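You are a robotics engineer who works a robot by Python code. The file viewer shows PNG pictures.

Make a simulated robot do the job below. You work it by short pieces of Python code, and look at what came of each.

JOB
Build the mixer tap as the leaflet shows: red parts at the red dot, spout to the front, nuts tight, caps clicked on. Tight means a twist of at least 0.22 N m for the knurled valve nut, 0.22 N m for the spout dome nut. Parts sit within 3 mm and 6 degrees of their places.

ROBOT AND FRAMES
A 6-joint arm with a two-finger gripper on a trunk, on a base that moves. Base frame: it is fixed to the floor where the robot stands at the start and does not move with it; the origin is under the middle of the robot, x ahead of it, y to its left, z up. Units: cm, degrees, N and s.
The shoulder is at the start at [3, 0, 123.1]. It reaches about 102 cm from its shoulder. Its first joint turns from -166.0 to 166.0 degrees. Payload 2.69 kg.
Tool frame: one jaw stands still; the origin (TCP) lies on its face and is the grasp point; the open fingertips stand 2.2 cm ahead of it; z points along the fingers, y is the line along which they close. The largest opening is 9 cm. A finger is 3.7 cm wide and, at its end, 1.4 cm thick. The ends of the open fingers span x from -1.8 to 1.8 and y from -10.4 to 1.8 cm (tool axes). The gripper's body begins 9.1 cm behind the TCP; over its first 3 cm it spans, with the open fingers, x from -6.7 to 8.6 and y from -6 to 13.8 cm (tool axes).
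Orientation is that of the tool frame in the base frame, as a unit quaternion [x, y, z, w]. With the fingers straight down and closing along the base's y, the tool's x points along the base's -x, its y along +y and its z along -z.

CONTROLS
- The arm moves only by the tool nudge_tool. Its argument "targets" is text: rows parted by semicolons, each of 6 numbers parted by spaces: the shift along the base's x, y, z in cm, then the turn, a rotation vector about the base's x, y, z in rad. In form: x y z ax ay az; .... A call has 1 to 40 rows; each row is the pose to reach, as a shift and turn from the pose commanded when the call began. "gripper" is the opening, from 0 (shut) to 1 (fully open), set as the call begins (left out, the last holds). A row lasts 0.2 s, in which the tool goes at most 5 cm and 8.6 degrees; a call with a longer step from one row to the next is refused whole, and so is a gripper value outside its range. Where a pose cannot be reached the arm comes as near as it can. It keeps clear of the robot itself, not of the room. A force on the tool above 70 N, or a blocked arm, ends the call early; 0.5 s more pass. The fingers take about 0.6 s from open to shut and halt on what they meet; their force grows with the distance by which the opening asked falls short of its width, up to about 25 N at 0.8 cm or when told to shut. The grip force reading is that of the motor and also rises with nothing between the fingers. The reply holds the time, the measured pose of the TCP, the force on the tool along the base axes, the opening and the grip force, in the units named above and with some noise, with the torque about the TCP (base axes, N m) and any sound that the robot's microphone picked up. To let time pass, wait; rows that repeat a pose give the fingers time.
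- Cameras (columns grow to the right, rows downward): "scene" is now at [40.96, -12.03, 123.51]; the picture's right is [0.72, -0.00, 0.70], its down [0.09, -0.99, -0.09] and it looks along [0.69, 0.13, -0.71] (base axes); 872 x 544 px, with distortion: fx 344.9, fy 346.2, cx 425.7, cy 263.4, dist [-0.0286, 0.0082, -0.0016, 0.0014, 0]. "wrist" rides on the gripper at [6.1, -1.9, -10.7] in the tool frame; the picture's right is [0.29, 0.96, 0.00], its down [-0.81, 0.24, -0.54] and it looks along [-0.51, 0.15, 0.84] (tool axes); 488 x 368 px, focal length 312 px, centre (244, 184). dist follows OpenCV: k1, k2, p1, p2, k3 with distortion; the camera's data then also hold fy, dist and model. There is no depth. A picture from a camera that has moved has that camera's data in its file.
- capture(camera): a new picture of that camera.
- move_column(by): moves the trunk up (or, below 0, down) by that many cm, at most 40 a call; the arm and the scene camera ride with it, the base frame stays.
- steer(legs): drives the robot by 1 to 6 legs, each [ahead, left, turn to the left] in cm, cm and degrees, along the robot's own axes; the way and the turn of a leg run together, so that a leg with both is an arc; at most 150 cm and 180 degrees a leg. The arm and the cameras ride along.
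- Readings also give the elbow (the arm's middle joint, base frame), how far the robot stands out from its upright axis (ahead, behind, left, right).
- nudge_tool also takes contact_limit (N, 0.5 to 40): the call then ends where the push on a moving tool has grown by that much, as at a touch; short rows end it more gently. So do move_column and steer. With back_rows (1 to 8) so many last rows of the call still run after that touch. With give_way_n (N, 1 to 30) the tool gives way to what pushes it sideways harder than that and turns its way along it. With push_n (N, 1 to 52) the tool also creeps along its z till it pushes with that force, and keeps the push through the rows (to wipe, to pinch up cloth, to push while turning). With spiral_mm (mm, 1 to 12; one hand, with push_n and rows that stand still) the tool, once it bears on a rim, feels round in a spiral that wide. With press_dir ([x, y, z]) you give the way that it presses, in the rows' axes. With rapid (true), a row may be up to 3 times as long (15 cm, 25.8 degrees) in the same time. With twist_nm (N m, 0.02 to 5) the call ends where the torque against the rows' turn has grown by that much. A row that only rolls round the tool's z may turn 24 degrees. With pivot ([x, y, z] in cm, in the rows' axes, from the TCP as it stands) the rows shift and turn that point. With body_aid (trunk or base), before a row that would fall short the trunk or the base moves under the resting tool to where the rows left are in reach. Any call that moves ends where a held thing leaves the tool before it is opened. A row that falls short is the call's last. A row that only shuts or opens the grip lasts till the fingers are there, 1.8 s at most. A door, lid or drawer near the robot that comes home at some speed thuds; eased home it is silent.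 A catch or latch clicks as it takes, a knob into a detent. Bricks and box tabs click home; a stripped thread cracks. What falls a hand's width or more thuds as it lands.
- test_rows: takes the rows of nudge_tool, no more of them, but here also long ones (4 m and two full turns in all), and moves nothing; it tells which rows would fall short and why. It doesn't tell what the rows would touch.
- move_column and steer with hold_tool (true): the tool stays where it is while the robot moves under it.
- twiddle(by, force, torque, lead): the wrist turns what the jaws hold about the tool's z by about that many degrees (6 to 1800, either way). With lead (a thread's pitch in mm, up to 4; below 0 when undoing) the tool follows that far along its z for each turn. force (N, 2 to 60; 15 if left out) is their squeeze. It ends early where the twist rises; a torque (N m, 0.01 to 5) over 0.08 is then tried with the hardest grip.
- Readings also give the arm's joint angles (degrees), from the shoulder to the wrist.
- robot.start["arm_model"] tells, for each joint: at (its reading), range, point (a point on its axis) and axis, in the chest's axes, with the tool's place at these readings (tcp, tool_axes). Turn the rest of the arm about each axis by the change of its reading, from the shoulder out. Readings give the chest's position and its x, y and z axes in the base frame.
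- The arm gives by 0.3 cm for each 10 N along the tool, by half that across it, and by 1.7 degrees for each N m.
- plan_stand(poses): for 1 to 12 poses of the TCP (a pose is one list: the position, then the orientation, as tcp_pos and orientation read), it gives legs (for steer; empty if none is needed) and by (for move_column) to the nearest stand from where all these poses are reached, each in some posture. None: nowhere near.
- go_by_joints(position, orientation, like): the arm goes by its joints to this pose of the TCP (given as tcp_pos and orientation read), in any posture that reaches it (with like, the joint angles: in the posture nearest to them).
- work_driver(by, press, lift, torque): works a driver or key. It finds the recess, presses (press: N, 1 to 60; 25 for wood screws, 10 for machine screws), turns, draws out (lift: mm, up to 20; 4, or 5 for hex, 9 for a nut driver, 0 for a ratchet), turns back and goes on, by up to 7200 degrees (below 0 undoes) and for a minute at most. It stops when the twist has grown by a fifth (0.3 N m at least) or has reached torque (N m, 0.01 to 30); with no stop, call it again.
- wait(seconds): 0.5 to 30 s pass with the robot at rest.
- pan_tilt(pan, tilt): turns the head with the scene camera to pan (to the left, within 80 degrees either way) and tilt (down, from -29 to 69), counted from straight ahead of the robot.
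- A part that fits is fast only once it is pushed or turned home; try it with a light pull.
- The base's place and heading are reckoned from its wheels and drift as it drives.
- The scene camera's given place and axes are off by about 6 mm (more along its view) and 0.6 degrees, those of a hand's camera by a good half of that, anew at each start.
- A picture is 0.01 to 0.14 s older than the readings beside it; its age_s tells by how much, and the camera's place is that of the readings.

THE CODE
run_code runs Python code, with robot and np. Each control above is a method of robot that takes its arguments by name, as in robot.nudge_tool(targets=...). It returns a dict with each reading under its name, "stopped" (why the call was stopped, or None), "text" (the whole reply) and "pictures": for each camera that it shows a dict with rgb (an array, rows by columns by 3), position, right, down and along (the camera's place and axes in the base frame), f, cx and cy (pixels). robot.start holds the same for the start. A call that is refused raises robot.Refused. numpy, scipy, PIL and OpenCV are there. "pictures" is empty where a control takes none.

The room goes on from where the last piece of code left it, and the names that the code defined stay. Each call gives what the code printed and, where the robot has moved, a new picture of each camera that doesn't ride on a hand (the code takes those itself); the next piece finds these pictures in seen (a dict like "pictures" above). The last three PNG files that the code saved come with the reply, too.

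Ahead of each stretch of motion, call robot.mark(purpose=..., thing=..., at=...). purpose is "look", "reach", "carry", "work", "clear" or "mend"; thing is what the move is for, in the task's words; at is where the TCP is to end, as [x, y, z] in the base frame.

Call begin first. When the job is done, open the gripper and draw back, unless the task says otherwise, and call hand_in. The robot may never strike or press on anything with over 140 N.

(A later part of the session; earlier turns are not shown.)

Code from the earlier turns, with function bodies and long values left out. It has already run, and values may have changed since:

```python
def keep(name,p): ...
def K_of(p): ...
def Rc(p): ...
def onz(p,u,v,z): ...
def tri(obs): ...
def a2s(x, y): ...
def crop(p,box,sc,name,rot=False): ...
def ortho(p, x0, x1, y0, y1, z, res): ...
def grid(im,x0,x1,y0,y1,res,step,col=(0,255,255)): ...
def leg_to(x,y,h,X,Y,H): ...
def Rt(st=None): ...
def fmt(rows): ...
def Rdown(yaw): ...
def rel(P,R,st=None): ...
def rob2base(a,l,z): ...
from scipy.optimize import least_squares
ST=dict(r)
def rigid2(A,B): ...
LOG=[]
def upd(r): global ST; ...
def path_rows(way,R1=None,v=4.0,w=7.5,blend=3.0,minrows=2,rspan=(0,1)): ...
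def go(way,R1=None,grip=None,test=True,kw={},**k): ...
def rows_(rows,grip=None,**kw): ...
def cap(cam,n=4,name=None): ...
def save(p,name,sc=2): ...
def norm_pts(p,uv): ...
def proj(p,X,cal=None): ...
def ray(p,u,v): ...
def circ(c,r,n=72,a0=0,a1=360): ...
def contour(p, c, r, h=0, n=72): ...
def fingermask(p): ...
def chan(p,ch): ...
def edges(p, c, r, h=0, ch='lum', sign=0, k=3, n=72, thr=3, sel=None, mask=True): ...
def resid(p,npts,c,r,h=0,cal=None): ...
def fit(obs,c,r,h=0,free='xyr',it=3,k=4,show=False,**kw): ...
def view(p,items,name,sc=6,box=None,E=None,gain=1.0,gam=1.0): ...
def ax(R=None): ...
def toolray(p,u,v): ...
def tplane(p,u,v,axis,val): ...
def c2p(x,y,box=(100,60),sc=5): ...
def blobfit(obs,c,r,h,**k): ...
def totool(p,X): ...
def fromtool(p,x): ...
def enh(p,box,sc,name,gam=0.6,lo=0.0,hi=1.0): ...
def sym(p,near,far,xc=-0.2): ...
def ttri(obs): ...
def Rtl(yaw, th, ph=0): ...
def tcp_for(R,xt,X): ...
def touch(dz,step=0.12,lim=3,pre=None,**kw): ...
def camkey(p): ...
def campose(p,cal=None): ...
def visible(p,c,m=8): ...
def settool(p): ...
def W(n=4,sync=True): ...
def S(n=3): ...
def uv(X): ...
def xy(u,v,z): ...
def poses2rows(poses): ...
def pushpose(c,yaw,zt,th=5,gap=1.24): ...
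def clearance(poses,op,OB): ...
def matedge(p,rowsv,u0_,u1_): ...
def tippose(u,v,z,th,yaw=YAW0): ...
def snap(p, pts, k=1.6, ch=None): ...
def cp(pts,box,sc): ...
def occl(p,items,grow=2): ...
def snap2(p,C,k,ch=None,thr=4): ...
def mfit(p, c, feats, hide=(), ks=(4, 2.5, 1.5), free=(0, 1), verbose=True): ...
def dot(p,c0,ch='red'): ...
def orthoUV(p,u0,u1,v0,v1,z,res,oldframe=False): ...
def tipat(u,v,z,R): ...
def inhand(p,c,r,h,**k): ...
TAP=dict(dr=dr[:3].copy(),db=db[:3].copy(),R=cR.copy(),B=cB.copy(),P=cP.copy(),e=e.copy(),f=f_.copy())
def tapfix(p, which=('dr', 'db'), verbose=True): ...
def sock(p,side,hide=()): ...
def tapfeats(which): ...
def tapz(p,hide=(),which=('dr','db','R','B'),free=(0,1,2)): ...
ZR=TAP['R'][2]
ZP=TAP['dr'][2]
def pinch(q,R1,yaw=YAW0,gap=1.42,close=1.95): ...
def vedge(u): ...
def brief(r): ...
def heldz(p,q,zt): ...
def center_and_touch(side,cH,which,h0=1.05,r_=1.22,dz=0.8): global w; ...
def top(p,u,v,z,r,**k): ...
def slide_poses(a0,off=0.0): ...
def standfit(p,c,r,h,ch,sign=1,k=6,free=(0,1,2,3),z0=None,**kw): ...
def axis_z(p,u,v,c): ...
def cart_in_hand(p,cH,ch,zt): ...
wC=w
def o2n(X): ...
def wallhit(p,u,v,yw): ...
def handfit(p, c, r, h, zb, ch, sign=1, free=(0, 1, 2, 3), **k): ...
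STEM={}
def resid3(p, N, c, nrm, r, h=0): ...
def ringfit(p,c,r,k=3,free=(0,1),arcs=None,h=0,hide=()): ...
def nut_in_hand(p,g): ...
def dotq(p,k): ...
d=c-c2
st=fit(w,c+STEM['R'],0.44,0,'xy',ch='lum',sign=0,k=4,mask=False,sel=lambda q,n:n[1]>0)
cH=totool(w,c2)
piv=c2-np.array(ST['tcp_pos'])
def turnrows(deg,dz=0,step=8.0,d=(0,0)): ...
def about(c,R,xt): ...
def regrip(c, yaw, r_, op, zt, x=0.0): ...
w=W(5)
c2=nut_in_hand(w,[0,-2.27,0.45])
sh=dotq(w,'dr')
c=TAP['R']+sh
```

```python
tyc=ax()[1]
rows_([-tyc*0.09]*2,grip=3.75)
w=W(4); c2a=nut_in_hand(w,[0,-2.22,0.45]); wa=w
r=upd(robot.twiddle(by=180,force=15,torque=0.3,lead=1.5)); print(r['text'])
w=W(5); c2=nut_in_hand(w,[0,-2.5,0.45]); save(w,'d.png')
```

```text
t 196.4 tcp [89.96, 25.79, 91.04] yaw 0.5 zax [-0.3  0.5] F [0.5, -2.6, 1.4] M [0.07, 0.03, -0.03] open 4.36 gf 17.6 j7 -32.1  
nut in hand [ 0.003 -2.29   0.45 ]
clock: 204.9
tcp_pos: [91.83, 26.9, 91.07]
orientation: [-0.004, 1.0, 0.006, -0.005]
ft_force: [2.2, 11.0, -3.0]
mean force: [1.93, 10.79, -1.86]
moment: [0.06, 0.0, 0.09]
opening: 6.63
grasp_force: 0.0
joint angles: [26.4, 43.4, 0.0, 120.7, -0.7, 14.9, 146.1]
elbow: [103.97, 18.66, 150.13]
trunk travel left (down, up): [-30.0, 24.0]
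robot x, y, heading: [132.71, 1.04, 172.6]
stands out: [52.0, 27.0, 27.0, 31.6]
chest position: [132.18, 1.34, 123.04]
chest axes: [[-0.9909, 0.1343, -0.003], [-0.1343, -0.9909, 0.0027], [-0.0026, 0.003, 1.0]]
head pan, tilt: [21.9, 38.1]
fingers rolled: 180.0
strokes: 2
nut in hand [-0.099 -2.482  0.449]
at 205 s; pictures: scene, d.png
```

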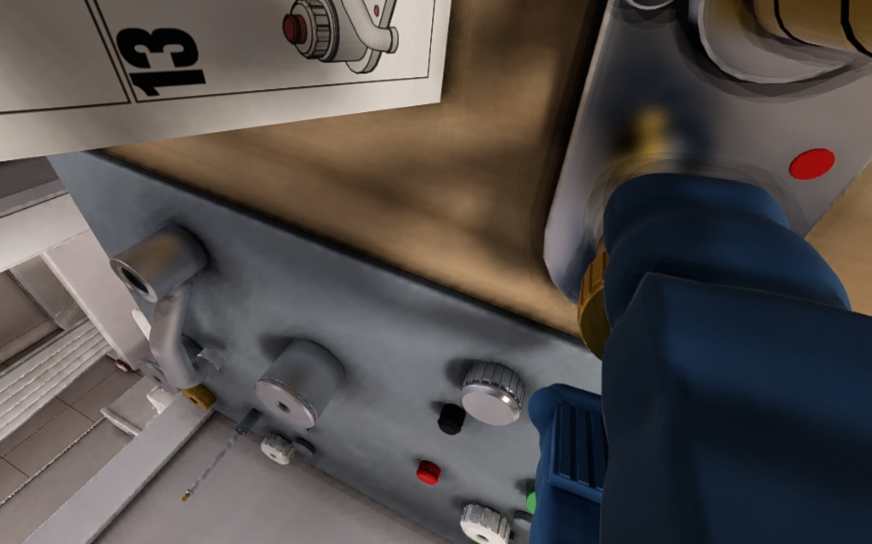

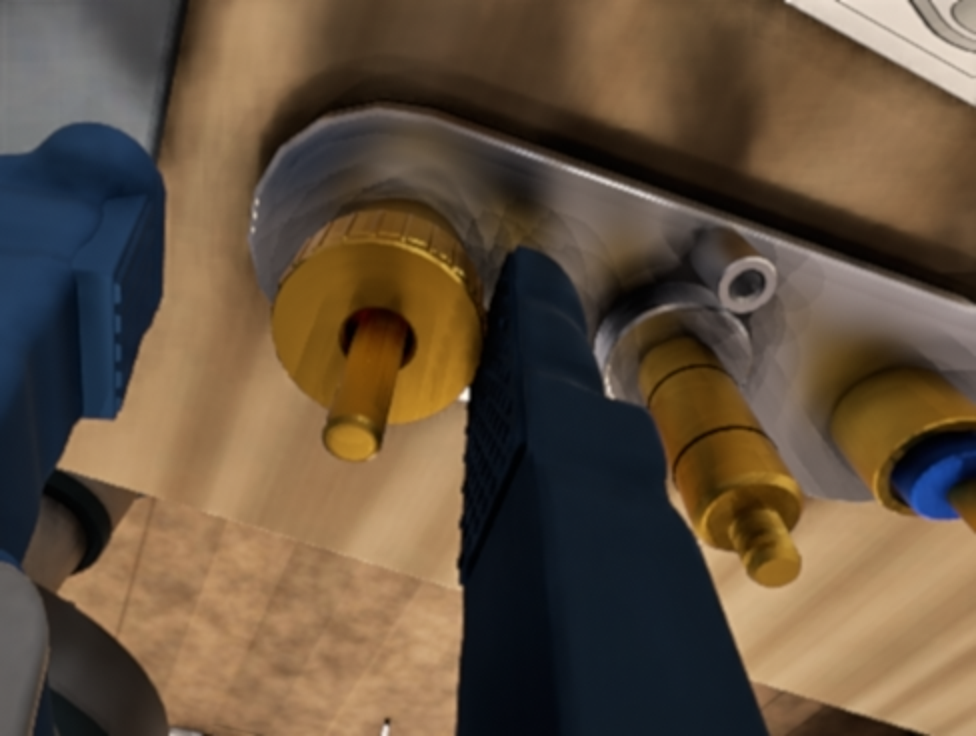

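```python
robot.mark(purpose='mend',thing='tap body',at=list(np.array(ST['tcp_pos'])+[0,0.5,0]))
r=rows_([[0.03,0.3,0],[0.05,0.5,0]])
w=W(8); s=S()
c2=nut_in_hand(w,[0,-2.75,0.45]); print('nut',c2,uv(c2))
st=onz(w,386,282,94.25); print('stud top',st,'old',TAP['P'])
save(w,'d.png')
```

```text
t 205.8 tcp [91.87, 27.31, 90.94] yaw -179.5 zax [-0.5  0.3] F [0.4, -0.7, 0.9] M [0.02, 0.02, 0.03] open 6.63 gf 0.1 j7 145.0  
nut in hand [-0.04  -2.79   0.449]
nut [91.846 24.587 90.555] [87.915 36.211 90.555]
stud top [92.515 32.846 94.25 ] old [91.326 36.101 89.007]
at 206 s; pictures: scene, d.png
```

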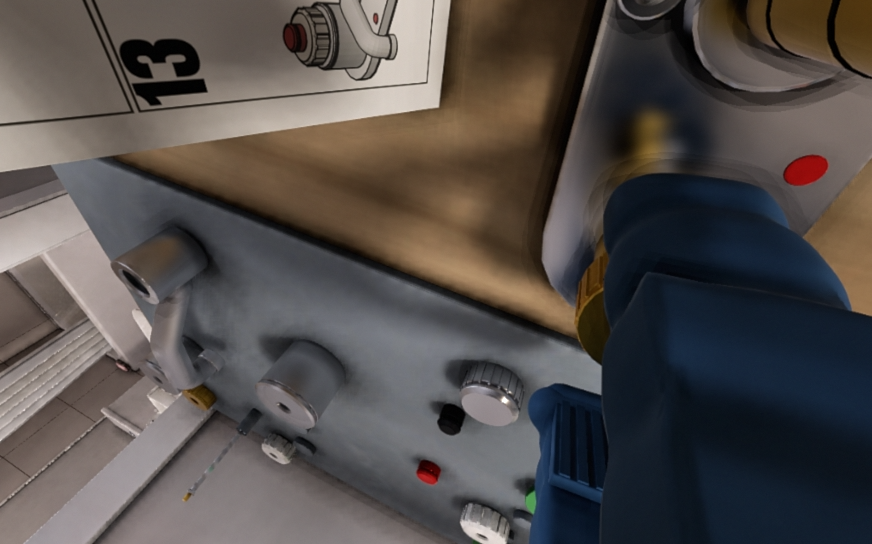

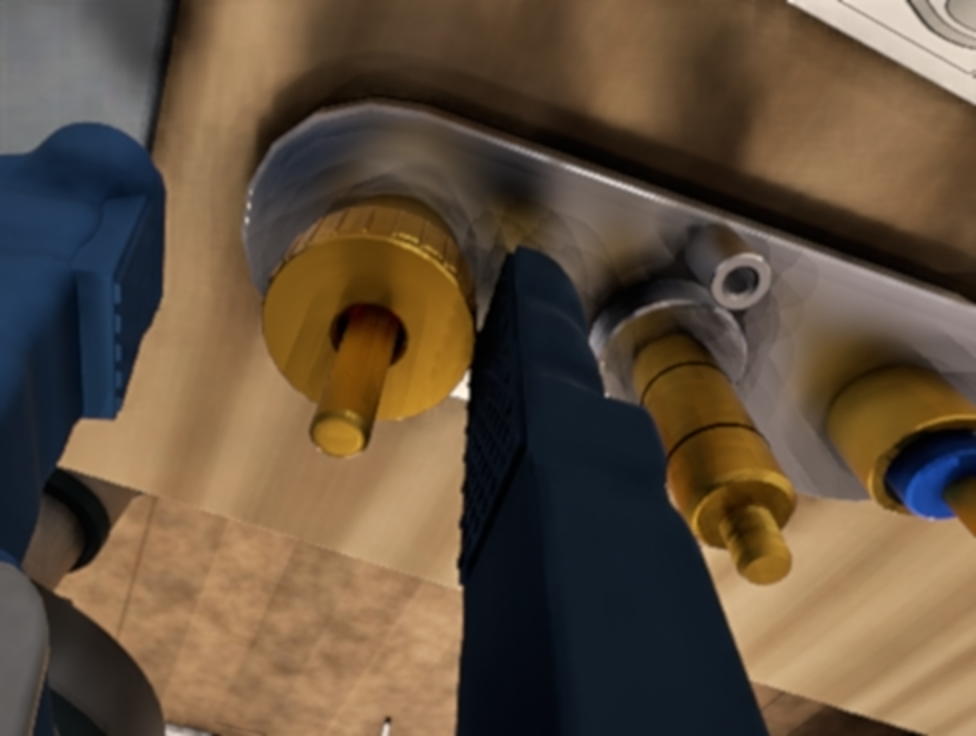

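```python
def multi(p,params,build,ks=(4,2.5,1.5),hide=(),verbose=True,fs=0.5):
    # build(params) -> list of (centre top, r, h, arc)
    params=np.array(params,float); m=occl(p,hide); o,_=campose(p)
    for k in ks:
        data=[]
        for i,(cc,r_,h,arc) in enumerate(build(params)):
            cc=np.array(cc,float); C=contour(p,cc,r_,h,90); E=snap2(p,C,k); ok=~np.isnan(E[:,0])
            if arc is not None:
                X=np.array([onz(p,*x,cc[2]-h/2) for x in C]); a=np.degrees(np.arctan2(X[:,1]-cc[1],X[:,0]-cc[0])-np.arctan2(o[1]-cc[1],o[0]-cc[0]))
                okk=np.zeros(len(a),bool)
                for ar in (arc if isinstance(arc,list) else [arc]): okk|=np.abs((a-ar[0]+180)%360-180)<=ar[1]
                ok&=okk
            for j in np.where(ok)[0]:
                if m[int(round(E[j,1])),int(round(E[j,0]))] or m[int(np.clip(round(C[j,1]),0,m.shape[0]-1)),int(np.clip(round(C[j,0]),0,m.shape[1]-1))]: ok[j]=False
            if ok.sum(): data.append((i,norm_pts(p,E[ok]),E[ok]))
        def f(x):
            B=build(x); return np.concatenate([resid(p,N,B[i][0],B[i][1],B[i][2]) for i,N,_ in data])
        s=least_squares(f,params,loss='cauchy',f_scale=fs); params=s.x
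    multi.E=np.concatenate([d[2] for d in data])
    if verbose: print('multi',params,'n',[len(d[1]) for d in data],'med',np.median(np.abs(s.fun)).round(2))
    return params
def show(p,B,name,sc,box,gam=0.8): return view(p,[[*b[0],b[1],b[2]] for b in B],name,sc,box=box,gam=gam)
p=wC; Pc=TAP['P']+tapz(p,[np.r_[TAP['B']+[0,0,3],1.3,2]]); zp=Pc[2]-ZR+ZP
def build(v):
    rc,hc,rp,hp,rs,hs,gd,hg,rg,ri=v; G=Pc[:2]-TAP['f'][:2]*gd
    return [([*Pc[:2],zp+hc],rc,hc,(0,80)),([*Pc[:2],zp+hc],rc-0.05,0,(0,80)),([*Pc[:2],zp+hp],rp,hp-hc,[(0,180)]),([*Pc[:2],zp+hs],rs,hs-hp,(180,60)),([*G,zp+hg],rg,0,(180,110)),([*G,zp+hg],ri,0,None)]
g=onz(p,332.5,184,88.9); print('guide guess',g-Pc,(g-Pc)@TAP['f'],(g-Pc)@TAP['e'])
for z in (88.3,88.6,88.9,89.2): g=onz(p,332.5,184,z); print(z,(g-Pc)@TAP['f'],(g-Pc)@TAP['e'])
v=multi(p,[2.0,1.1,1.05,6.5,0.47,7.7,2.7,2.3,0.63,0.3],build,ks=(3,2,1.5))
show(p,build(v),'c.png',8,(305,95,425,215));
```

```text
mfit [91.389 36.12  89.064] n [90, 90, 64, 29, 51, 43, 6] med 0.26
guide guess [-2.745  0.65  -0.164] -2.816859062500928 0.14942613958630885
88.3 -3.1213774361075166 -0.15181516241901633
88.6 -2.969118249304229 -0.0011945114163550423
88.9 -2.816859062500928 0.14942613958630885
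89.2 -2.6645998756976406 0.30004679058897016
multi [1.943 1.478 1.056 6.456 0.48  7.816 2.965 1.998 0.74  0.299] n [38, 29, 75, 38, 55, 90] med 0.14
at 206 s; pictures: c.png
```

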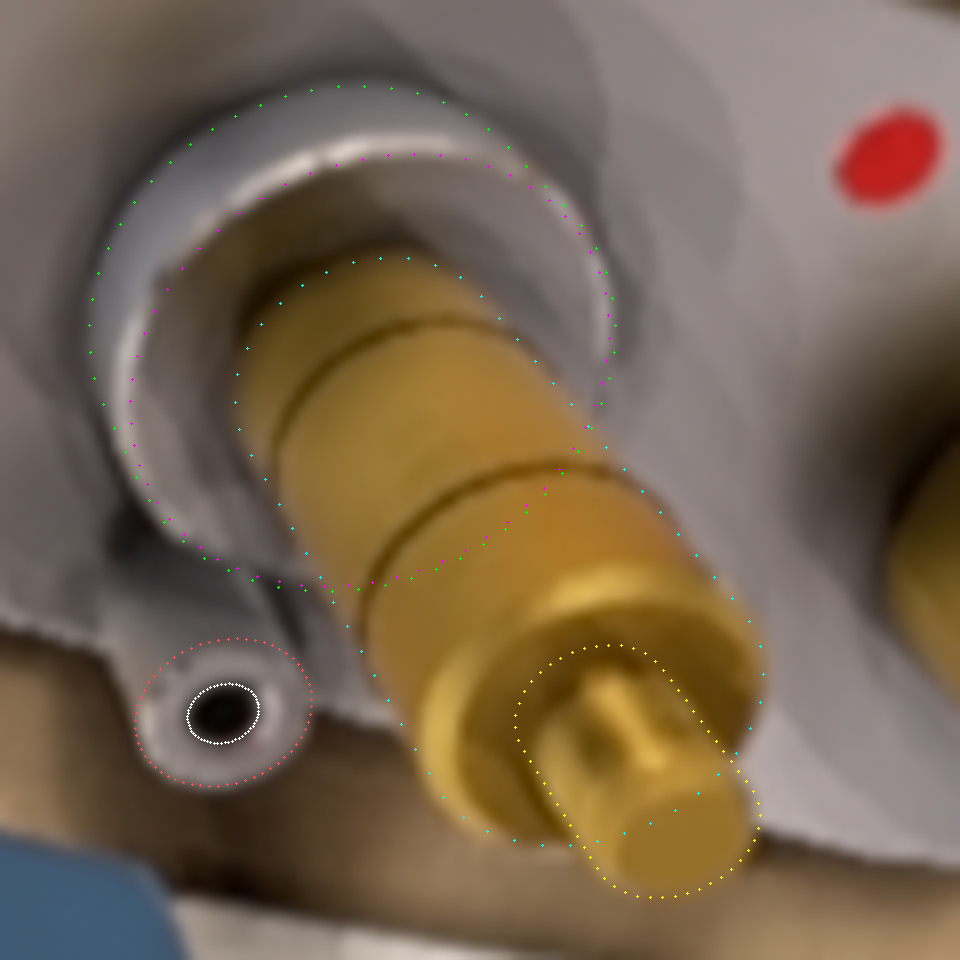

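```python
import inspect
print(TAP)
w=W(1); save(w,'c.png')
s=S(); save(s,'d.png')
```

```text
{'dr': array([93.155, 31.773, 86.52 ]), 'db': array([94.56 , 39.521, 86.52 ]), 'R': array([89.966, 28.547, 89.007]), 'B': array([92.686, 43.654, 89.007]), 'P': array([91.326, 36.101, 89.007]), 'e': array([0.178, 0.984, 0.   ]), 'f': array([ 0.984, -0.178,  0.   ])}
at 206 s; pictures: c.png, d.png
```

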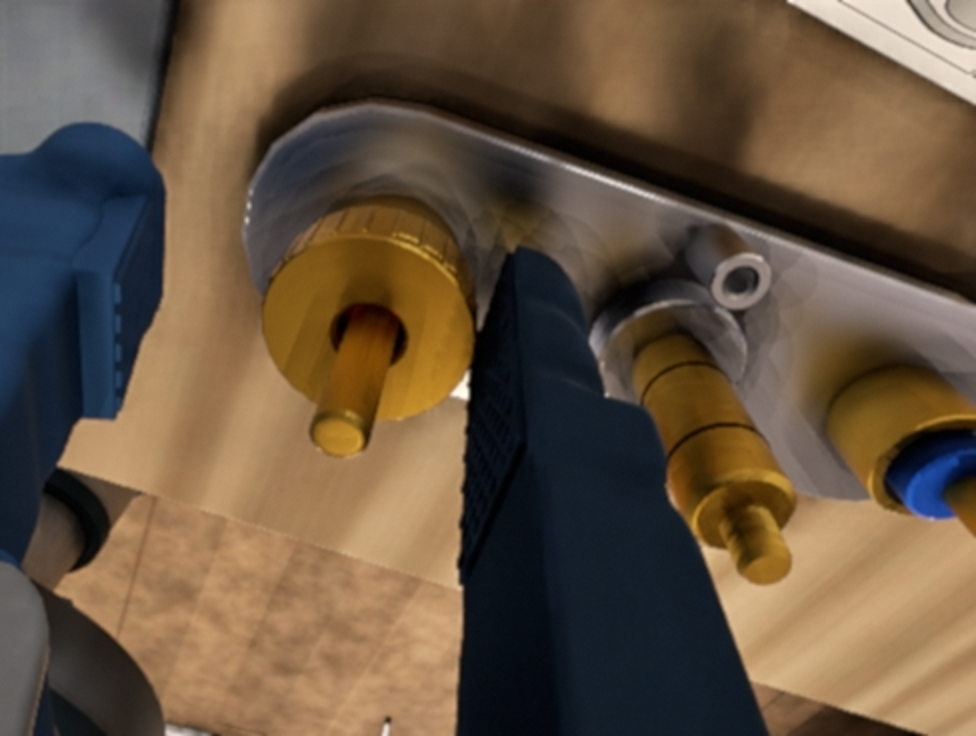

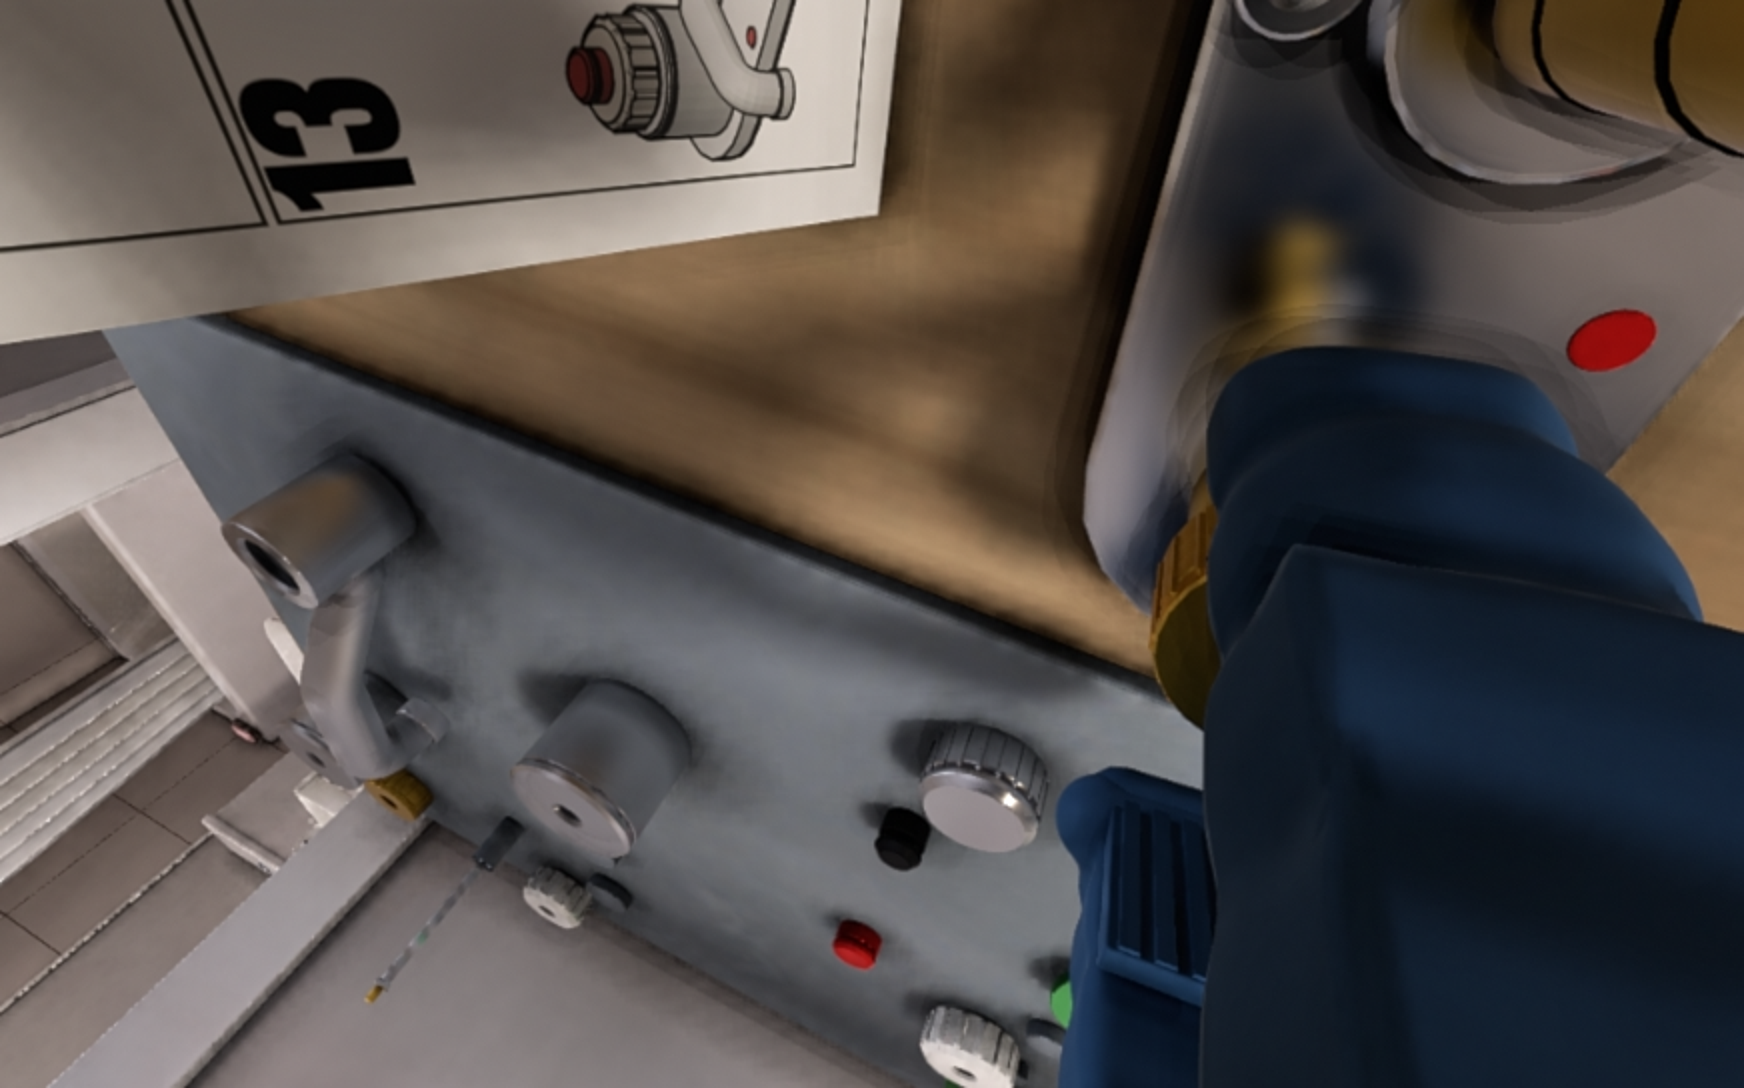

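```python
for r in LOG[-14:]:
    try: brief(r)
    except Exception as e: print(e)
```

```text
t 169.1 tcp [89.3, 27.8, 92.63] yaw -10.4 zax [-0.1  0.2] F [0.1, -0.7, 0.8] M [0.01, 0.01, -0.02] open 0.87 gf 25.1 j7 -22.9 STOP stopped in row 12: the force on the tool changed by as much as was ask 
t 170.6 tcp [89.31, 27.35, 94.11] yaw -10.3 zax [-0.1  0.2] F [-0.1, 0.1, 0.0] M [-0.01, 0.0, -0.02] open 2.35 gf 0.1 j7 -22.5  
t 177.6 tcp [79.01, -15.85, 91.54] yaw 92.5 zax [0.2 0.1] F [-0.3, -0.7, 1.1] M [-0.02, -0.04, 0.0] open 5.38 gf 0.0 j7 -73.6  
t 178.6 tcp [78.8, -16.53, 88.3] yaw 92.9 zax [-0.2  0.2] F [0.3, -0.3, 0.2] M [0.0, 0.0, -0.02] open 5.38 gf 0.1 j7 -73.1  
t 180.6 tcp [78.75, -16.63, 88.06] yaw 92.9 zax [-0.2 -0. ] F [1.0, -1.4, 0.6] M [-0.06, -0.01, 0.03] open 5.38 gf 0.1 j7 -73.2 STOP stopped in row 7: the force on the tool changed by as much as was aske 
t 181.5 tcp [78.52, -16.56, 88.05] yaw 92.8 zax [0.1 0.1] F [-0.3, -0.2, 0.9] M [0.0, 0.0, -0.02] open 4.32 gf 17.6 j7 -73.1  {'mean force': [0.14, 0.17, 0.22]}
t 186.7 tcp [90.69, 25.78, 96.69] yaw 22.6 zax [-0.   0.1] F [0.1, -1.5, -1.3] M [0.03, -0.06, -0.01] open 4.24 gf 15.8 j7 -54.6  
t 189.4 tcp [90.6, 26.01, 91.97] yaw 22.6 zax [0. 0.] F [-0.7, -0.3, -0.6] M [-0.05, 0.02, -0.02] open 4.24 gf 16.1 j7 -54.8  
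t 191.7 tcp [90.38, 25.98, 91.15] yaw 22.6 zax [0.1 0. ] F [1.7, 0.7, -2.2] M [-0.09, -0.02, -0.01] open 4.24 gf 16.1 j7 -54.9 STOP stopped in row 9: the force on the tool changed by as much as was aske 
t 193.6 tcp [88.29, 26.87, 91.2] yaw -41.7 zax [ 0.3 -0.2] F [2.5, -3.3, 1.9] M [0.02, 0.03, -0.07] open 4.24 gf 15.4 j7 9.7  
t 195.5 tcp [89.96, 25.78, 91.01] yaw 0.5 zax [-0.5 -0. ] F [0.6, -0.1, 0.1] M [0.0, 0.03, -0.04] open 5.27 gf 0.1 j7 -33.4  
t 196.4 tcp [89.96, 25.79, 91.04] yaw 0.5 zax [-0.3  0.5] F [0.5, -2.6, 1.4] M [0.07, 0.03, -0.03] open 4.36 gf 17.6 j7 -32.1  
t 204.9 tcp [91.83, 26.9, 91.07] yaw -179.5 zax [-0.6  0.7] F [2.2, 11.0, -3.0] M [0.06, 0.0, 0.09] open 6.63 gf 0.0 j7 146.1  {'mean force': [1.93, 10.79, -1.86], 'fingers rolled': 180.0, 'strokes': 2}
t 205.8 tcp [91.87, 27.31, 90.94] yaw -179.5 zax [-0.5  0.3] F [0.4, -0.7, 0.9] M [0.02, 0.02, 0.03] open 6.63 gf 0.1 j7 145.0  
at 206 s; pictures: none, as the robot has not moved
```

```python
TAP0={k:v.copy() for k,v in TAP.items()}
def tapgeo(x,y,a):
    e=np.array([np.cos(np.radians(a)),np.sin(np.radians(a)),0]); f=np.array([e[1],-e[0],0]); P=np.array([x,y,ZR])
    T={'e':e,'f':f,'P':P}
    for k in ('R','B','dr','db'):
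        d=TAP0[k]-TAP0['P']; T[k]=P+e*(d@TAP0['e'])+f*(d@TAP0['f'])+np.array([0,0,d[2]])
    T['G']=P-2.965*f
    return T
def atz(X,z): return np.array([X[0],X[1],z])
w=W(3)
def bld(q):
    T=tapgeo(*q[:3])
    return [(atz(T['R'],q[3]),2.08,0,(0,70)),(atz(T['R'],q[3]-0.08),2.17,0,(180,75)),
            (atz(T['R'],q[4]),0.46,0,(180,100)),(atz(T['P'],ZP+7.82),0.48,0,(180,100)),(atz(T['P'],ZP+6.46),1.056,0,(180,110)),
            (atz(T['G'],ZP+2.0),0.74,0,None),(atz(T['G'],ZP+2.0),0.30,0,None),(T['B'],1.76,0,(0,180))]
q0=[92.5,32.3,85,90.3,93.85]
view(w,[tuple(b[0])+(b[1],b[2]) for b in bld(q0)],'c.png',sc=3,box=(100,60,488,320))
q=multi(w,q0,bld,ks=(6,4,2.5,1.5))
view(w,[tuple(b[0])+(b[1],b[2]) for b in bld(q)],'d.png',sc=3,box=(100,60,488,320),E=multi.E)
print(tapgeo(*q[:3]), w['tcp'])
```

```text
multi [92.501 32.589 87.023 90.525 93.848] n [26, 17, 31, 19, 12, 70, 66, 23] med 0.56
{'e': array([0.052, 0.999, 0.   ]), 'f': array([ 0.999, -0.052,  0.   ]), 'P': array([92.501, 32.589, 89.007]), 'R': array([92.113, 24.924, 89.007]), 'B': array([92.89 , 40.254, 89.007]), 'dr': array([94.866, 28.529, 86.52 ]), 'db': array([95.275, 36.393, 86.52 ]), 'G': array([89.54 , 32.743, 89.007])} [91.793 27.373 91.024]
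at 206 s; pictures: c.png, d.png
```

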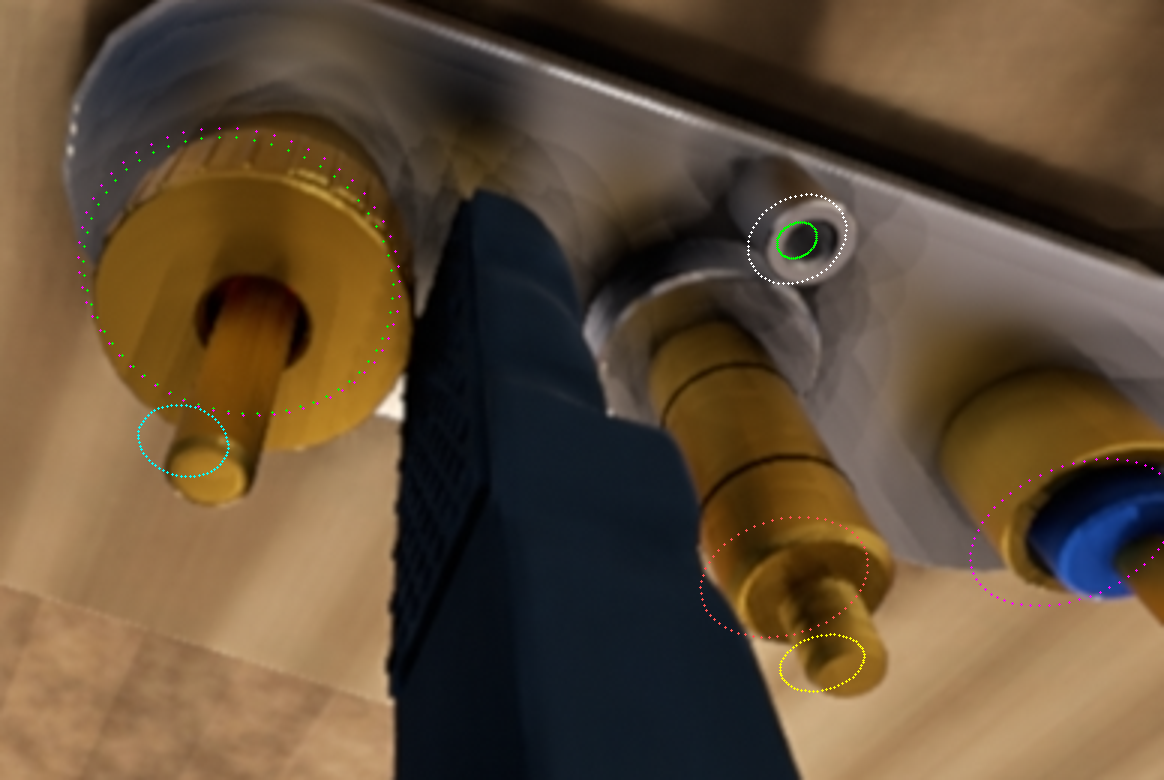

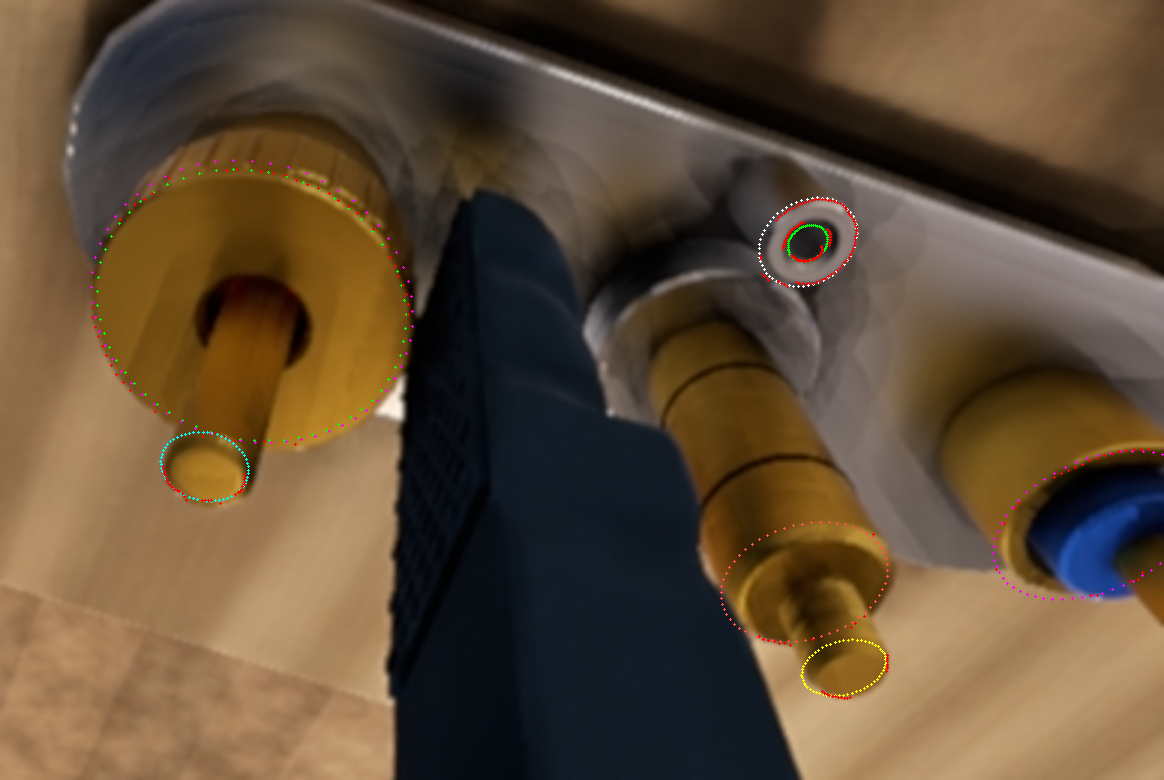

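```python
TAP.update(tapgeo(*q[:3])); TAPQ=q[:3].copy()
print({k:uv(TAP[k]) for k in 'RBPG'})
am=robot.start['arm_model']; print(type(am), am if not isinstance(am,dict) else {k:(v if k!='joints' else [(j['at'],j['range']) for j in v]) for k,v in am.items()})
print(ST['joint angles'])
c=atz(TAP['R'],q[3]); print('nut in tool',totool(w,c))
```

```text
{'R': array([88.135, 36.58 , 89.007]), 'B': array([86.932, 51.882, 89.007]), 'P': array([87.533, 44.231, 89.007]), 'G': array([84.577, 44.003, 89.007])}
<class 'dict'> {'at': [38.14, 10.49, 0.0, 126.28, 0.0, 43.18, -38.14], 'range': [[-164.0, 164.0], [-84.0, 118.0], [0.0, 0.0], [2.0, 147.0], [-164.0, 164.0], [-115.0, 115.0], [-172.0, 172.0]], 'point': [[2.81, 0.12, -17.24], [2.78, 0.14, 0.07], [4.5, -1.22, 12.04], [11.57, -6.78, 39.26], [20.31, -13.64, 33.26], [34.05, -24.43, 14.75], [34.07, -24.44, 7.75]], 'axis': [[0.0018, -0.0011, -1.0], [0.6176, 0.7865, 0.0002], [0.0, 0.0, 0.0], [0.6176, 0.7865, 0.0002], [0.54, -0.4239, -0.7271], [0.6176, 0.7865, 0.0002], [0.0026, -0.0017, -1.0]], 'slides': [False, False, False, False, False, False, False], 'tcp': [34.11, -24.47, -9.05], 'tool_axes': [[-1.0, 0.0001, -0.0026], [0.0001, 1.0, -0.0017], [0.0026, -0.0017, -1.0]]}
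[26.9, 43.5, 0.0, 120.3, 0.0, 15.4, 145.0]
nut in tool [-0.309 -2.454  0.479]
at 206 s; pictures: none, as the robot has not moved
```

```python
def curyaw(near):
    m=Rt().as_matrix(); y=np.degrees(np.arctan2(m[1,0],m[0,0])); return near+(y-near+180)%360-180
def regrip(c,y0,yaw,r_,op,zt,x=0.0,gap=0.5,t0=None,do=True):
    y0=curyaw(y0); t0=totool(w,c) if t0 is None else t0; n=max(2,int(np.ceil(abs(yaw-y0)/8.3)))
    poses=[(about(c,Rdown(y0),[t0[0]*0.5+x*0.5,-r_-gap*0.7,t0[2]]),Rdown(y0))]; angs=[0]
    for i in range(1,n+1):
        f=i/n; R=Rdown(y0+(yaw-y0)*f); poses.append((about(c,R,[x,-r_-(gap if i<n else gap*0.7),t0[2]+(zt-t0[2])*f]),R)); angs.append((yaw-y0)*f)
    poses.append((about(c,R,[x,-r_-0.12,zt]),R)); angs.append(yaw-y0)
    rows=poses2rows(poses)
    t=robot.test_rows(targets=fmt(rows))
    if 'every row' not in t['text']: raise Exception(t['text'])
    if do: return rows_(rows,grip=op)
    return rows,t['text']
rows,t=regrip(c,-179.5,120,2.17,5.4,0.35,do=False); print(len(rows),t); print(np.round(rows[::6],2))
```

```text
Traceback (most recent call last):
  File "code104", line 15, in <module>
    rows,t=regrip(c,-179.5,120,2.17,5.4,0.35,do=False); print(len(rows),t); print(np.round(rows[::6],2))
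           ~~~~~~^^^^^^^^^^^^^^^^^^^^^^^^^^^^^^^^^^^^^
  File "code104", line 12, in regrip
    if 'every row' not in t['text']: raise Exception(t['text'])
                                     ^^^^^^^^^^^^^^^^^^^^^^^^^^
Exception: would fall short: row 24, 25, 26, 27, 28, 29, 30, 31, 32, 33, 34, 35, 36, 37, 38, 39 (row 24: joint 6 at its end (1 is at the shoulder); short by 0.1 cm and 141.0 degrees; another posture of the arm reaches the last pose; with body_aid the robot looks for a place from which the rows are in reach)
at 206 s; pictures: scene
```

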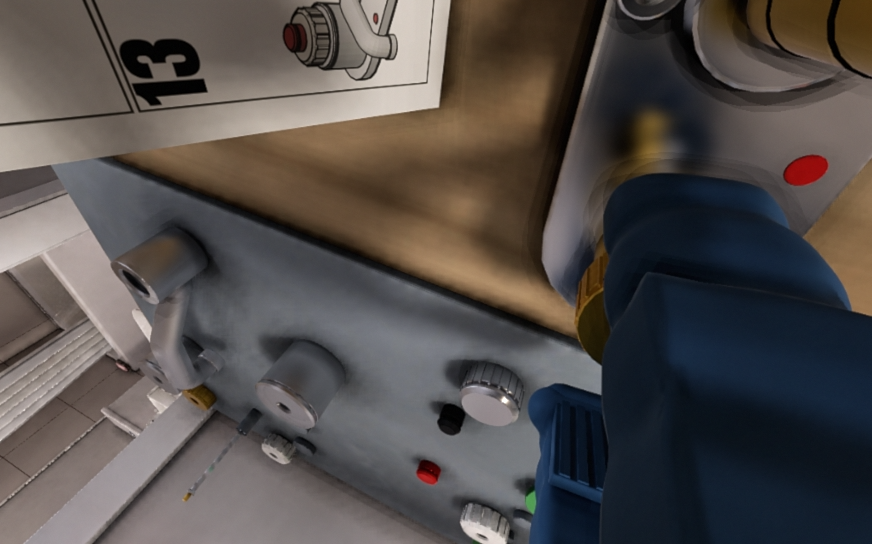

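```python
def unwrap(rows):
    out=[]; prev=np.zeros(3)
    for r_ in rows:
        v=np.array(r_[3:6]); a=np.linalg.norm(v)
        if a>1e-6:
            v2=v/a*(a-2*np.pi)
            if np.linalg.norm(v2-prev)<np.linalg.norm(v-prev): v=v2
        out.append(list(r_[:3])+list(v)); prev=v
    return out
def poses2rows(poses): return unwrap([rel(P,R) for P,R in poses])
w=W(4)
rows,t=regrip(c,-179.5,120,2.17,5.4,0.35,do=False); print(len(rows),t); print(np.round(rows[::6],2))
print(totool(w,c), np.degrees(Rt().as_matrix()[:2,2]))
```

```text
39 every row is in reach
[[ 0.15  0.07 -0.02 -0.01 -0.01  0.  ]
 [-1.69 -0.7  -0.04 -0.   -0.01  0.85]
 [-2.33 -2.8  -0.06  0.   -0.01  1.7 ]
 [-1.17 -4.67 -0.08  0.01 -0.01  2.54]
 [ 1.   -5.03 -0.1   0.02 -0.01  3.39]
 [ 2.71 -3.65 -0.12  0.03 -0.    4.24]
 [ 2.8  -1.45 -0.15  0.05  0.02  5.09]]
[-0.309 -2.454  0.479] [-0.562  0.393]
at 206 s; pictures: scene
```

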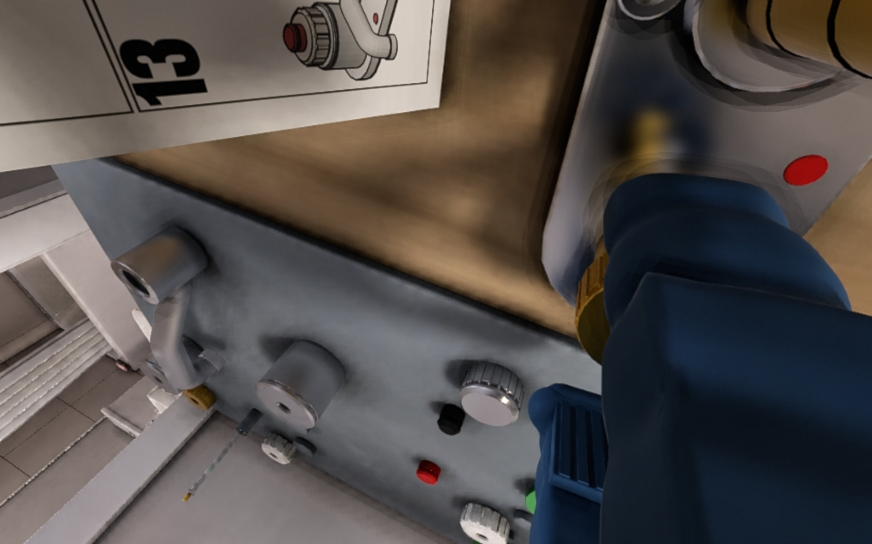

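```python
robot.mark(purpose='reach',thing='knurled valve nut (red side)',at=[float(v) for v in about(c,Rdown(120),[0,-2.29,0.35])])
r=regrip(c,-179.5,120,2.17,5.4,0.35)
w=W(3); save(w,'c.png')
c2=nut_in_hand(w,[0,-2.29,0.35]); print(c2)
view(w,[tuple(c2)+(2.08,0),tuple(c2-[0,0,0.08])+(2.17,0)],'d.png',sc=5,E=mfit.E)
```

```text
t 213.8 tcp [94.14, 26.1, 90.72] yaw 120.2 zax [ 0.3 -0.4] F [2.0, 1.1, -0.2] M [-0.02, -0.02, -0.02] open 5.45 gf 0.1 j7 -156.1  
nut in hand [ 0.052 -2.237  0.35 ]
[92.249 24.994 90.505]
at 214 s; pictures: scene, c.png, d.png
```

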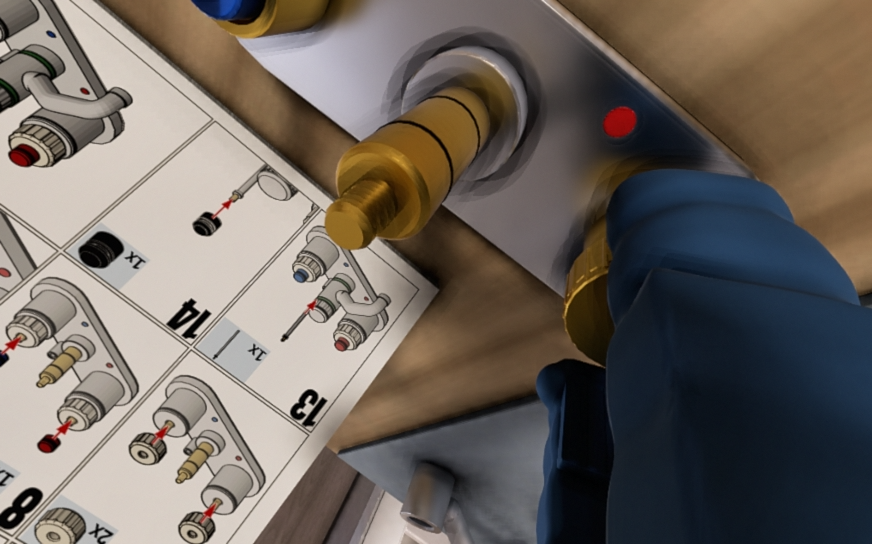

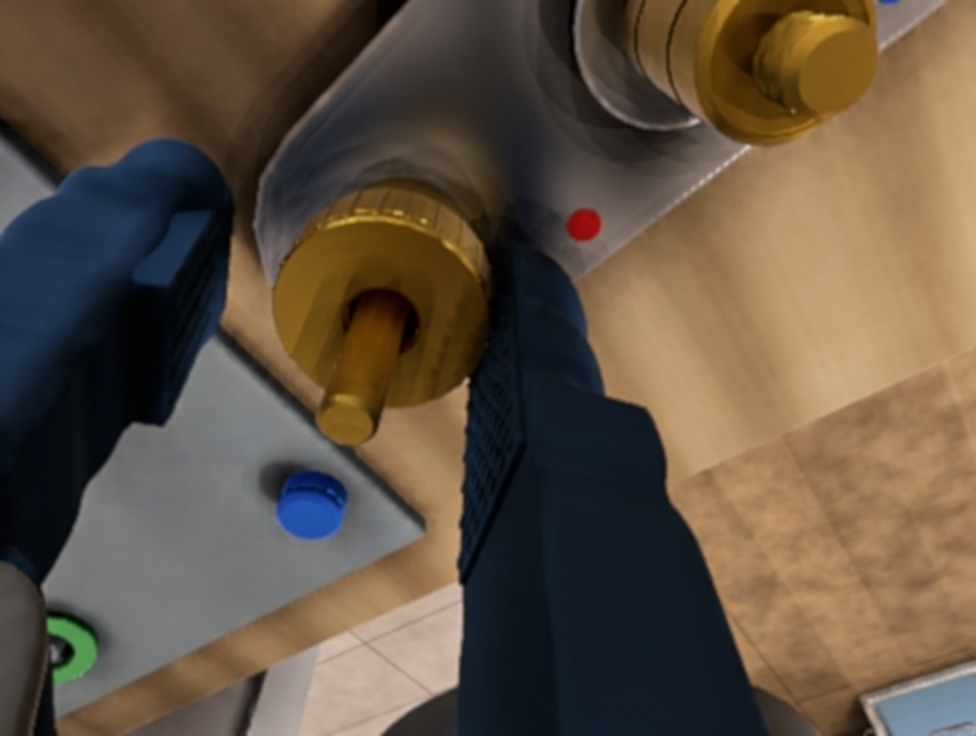

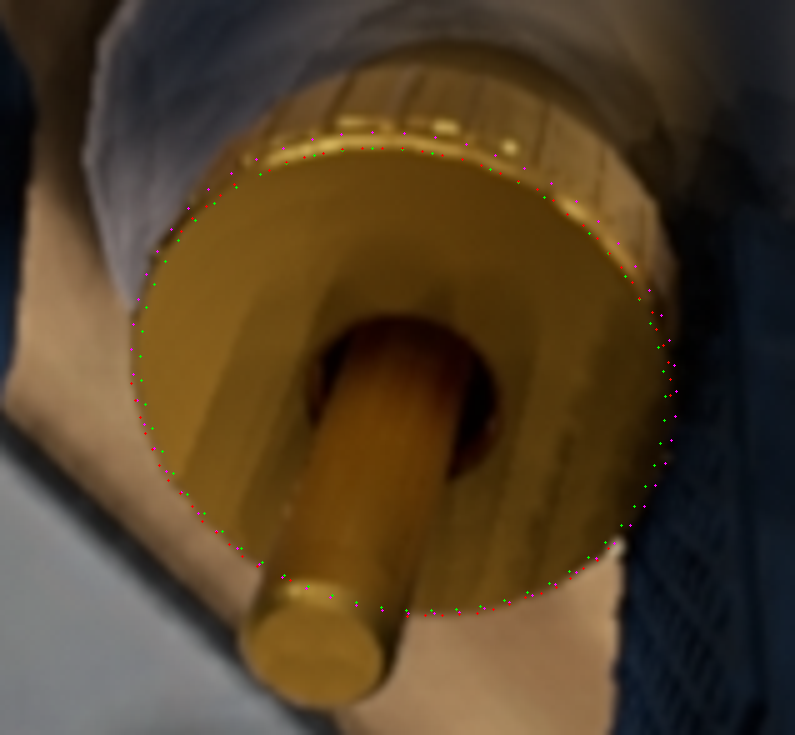

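```python
def axtorque(r,piv):
    F=np.array(r.get('mean force',r['ft_force'])); M=np.array(r['moment']); return M[2]-np.cross(np.array(piv)/100,F)[2]
robot.mark(purpose='work',thing='knurled valve nut (red side)',at=[float(v) for v in about(c2,Rdown(-180),[0,-2.22,0.45])])
r=rows_([[0,0,0]]*2,grip=3.9)
w=W(3); c2=nut_in_hand(w,[0.05,-2.22,0.35]); tn=totool(w,c2)
piv=c2-w['tcp']; print(piv)
```

```text
t 214.7 tcp [94.14, 26.08, 90.71] yaw 119.7 zax [-0.2 -0. ] F [1.9, 1.6, 1.3] M [-0.01, 0.01, 0.02] open 4.24 gf 10.3 j7 -154.8  {'mean force': [2.7, 1.91, 0.43]}
nut in hand [ 0.054 -2.236  0.35 ]
[-1.966 -1.067 -0.35 ]
at 215 s; pictures: scene
```

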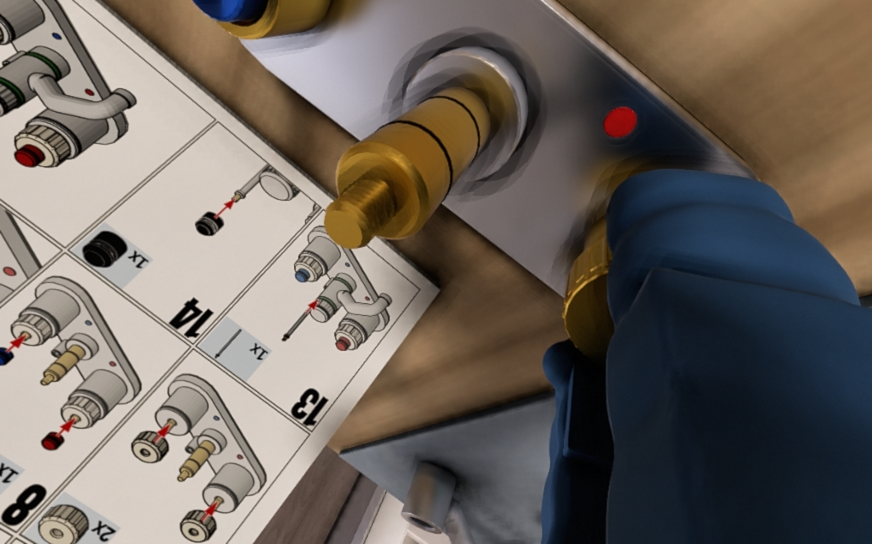

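```python
def stroke(deg,tn,dz,tw,step=8.0,F=None):
    piv=Rt().apply([tn[0],tn[1],0])
    F=np.zeros(3) if F is None else np.array(F)
    rows=turnrows(deg,dz,step)
    for i,x in enumerate(rows):
        f=min(1,(i+1)/2); x[0]+=F[0]*0.015*f; x[1]+=F[1]*0.015*f
    r=rows_(rows,pivot=[float(v) for v in piv],twist_nm=tw)
    print('axis torque %.3f'%axtorque(r,Rt().apply([tn[0],tn[1],0]))); print(r['text'][-400:]); return r
r=stroke(-304,tn,-0.12,0.2,F=[2.7,1.9,0])
w=W(3); save(w,'c.png'); c2=nut_in_hand(w,[0.05,-2.22,0.35]); print(c2)
```

```text
t 223.4 tcp [92.54, 27.06, 90.75] yaw 175.9 zax [ 0.1 -0.5] F [4.1, -3.5, 1.5] M [0.09, -0.02, 0.11] open 4.24 gf 10.4 j7 148.0  
axis torque 0.011
0.0, 120.5, 1.0, 15.7, 148.0]
elbow: [104.31, 19.3, 149.85]
joints allow a turn about the tool's z of: [20.0, -320.0]
trunk travel left (down, up): [-30.0, 24.0]
robot x, y, heading: [132.71, 1.04, 172.6]
stands out: [51.7, 27.0, 27.0, 31.9]
chest position: [132.16, 1.19, 123.09]
chest axes: [[-0.991, 0.1341, -0.0023], [-0.1341, -0.991, 0.0009], [-0.0021, 0.0012, 1.0]]
head pan, tilt: [21.9, 38.1]
nut in hand [ 0.087 -2.228  0.35 ]
[92.24  25.03  90.434]
at 223 s; pictures: scene, c.png
```

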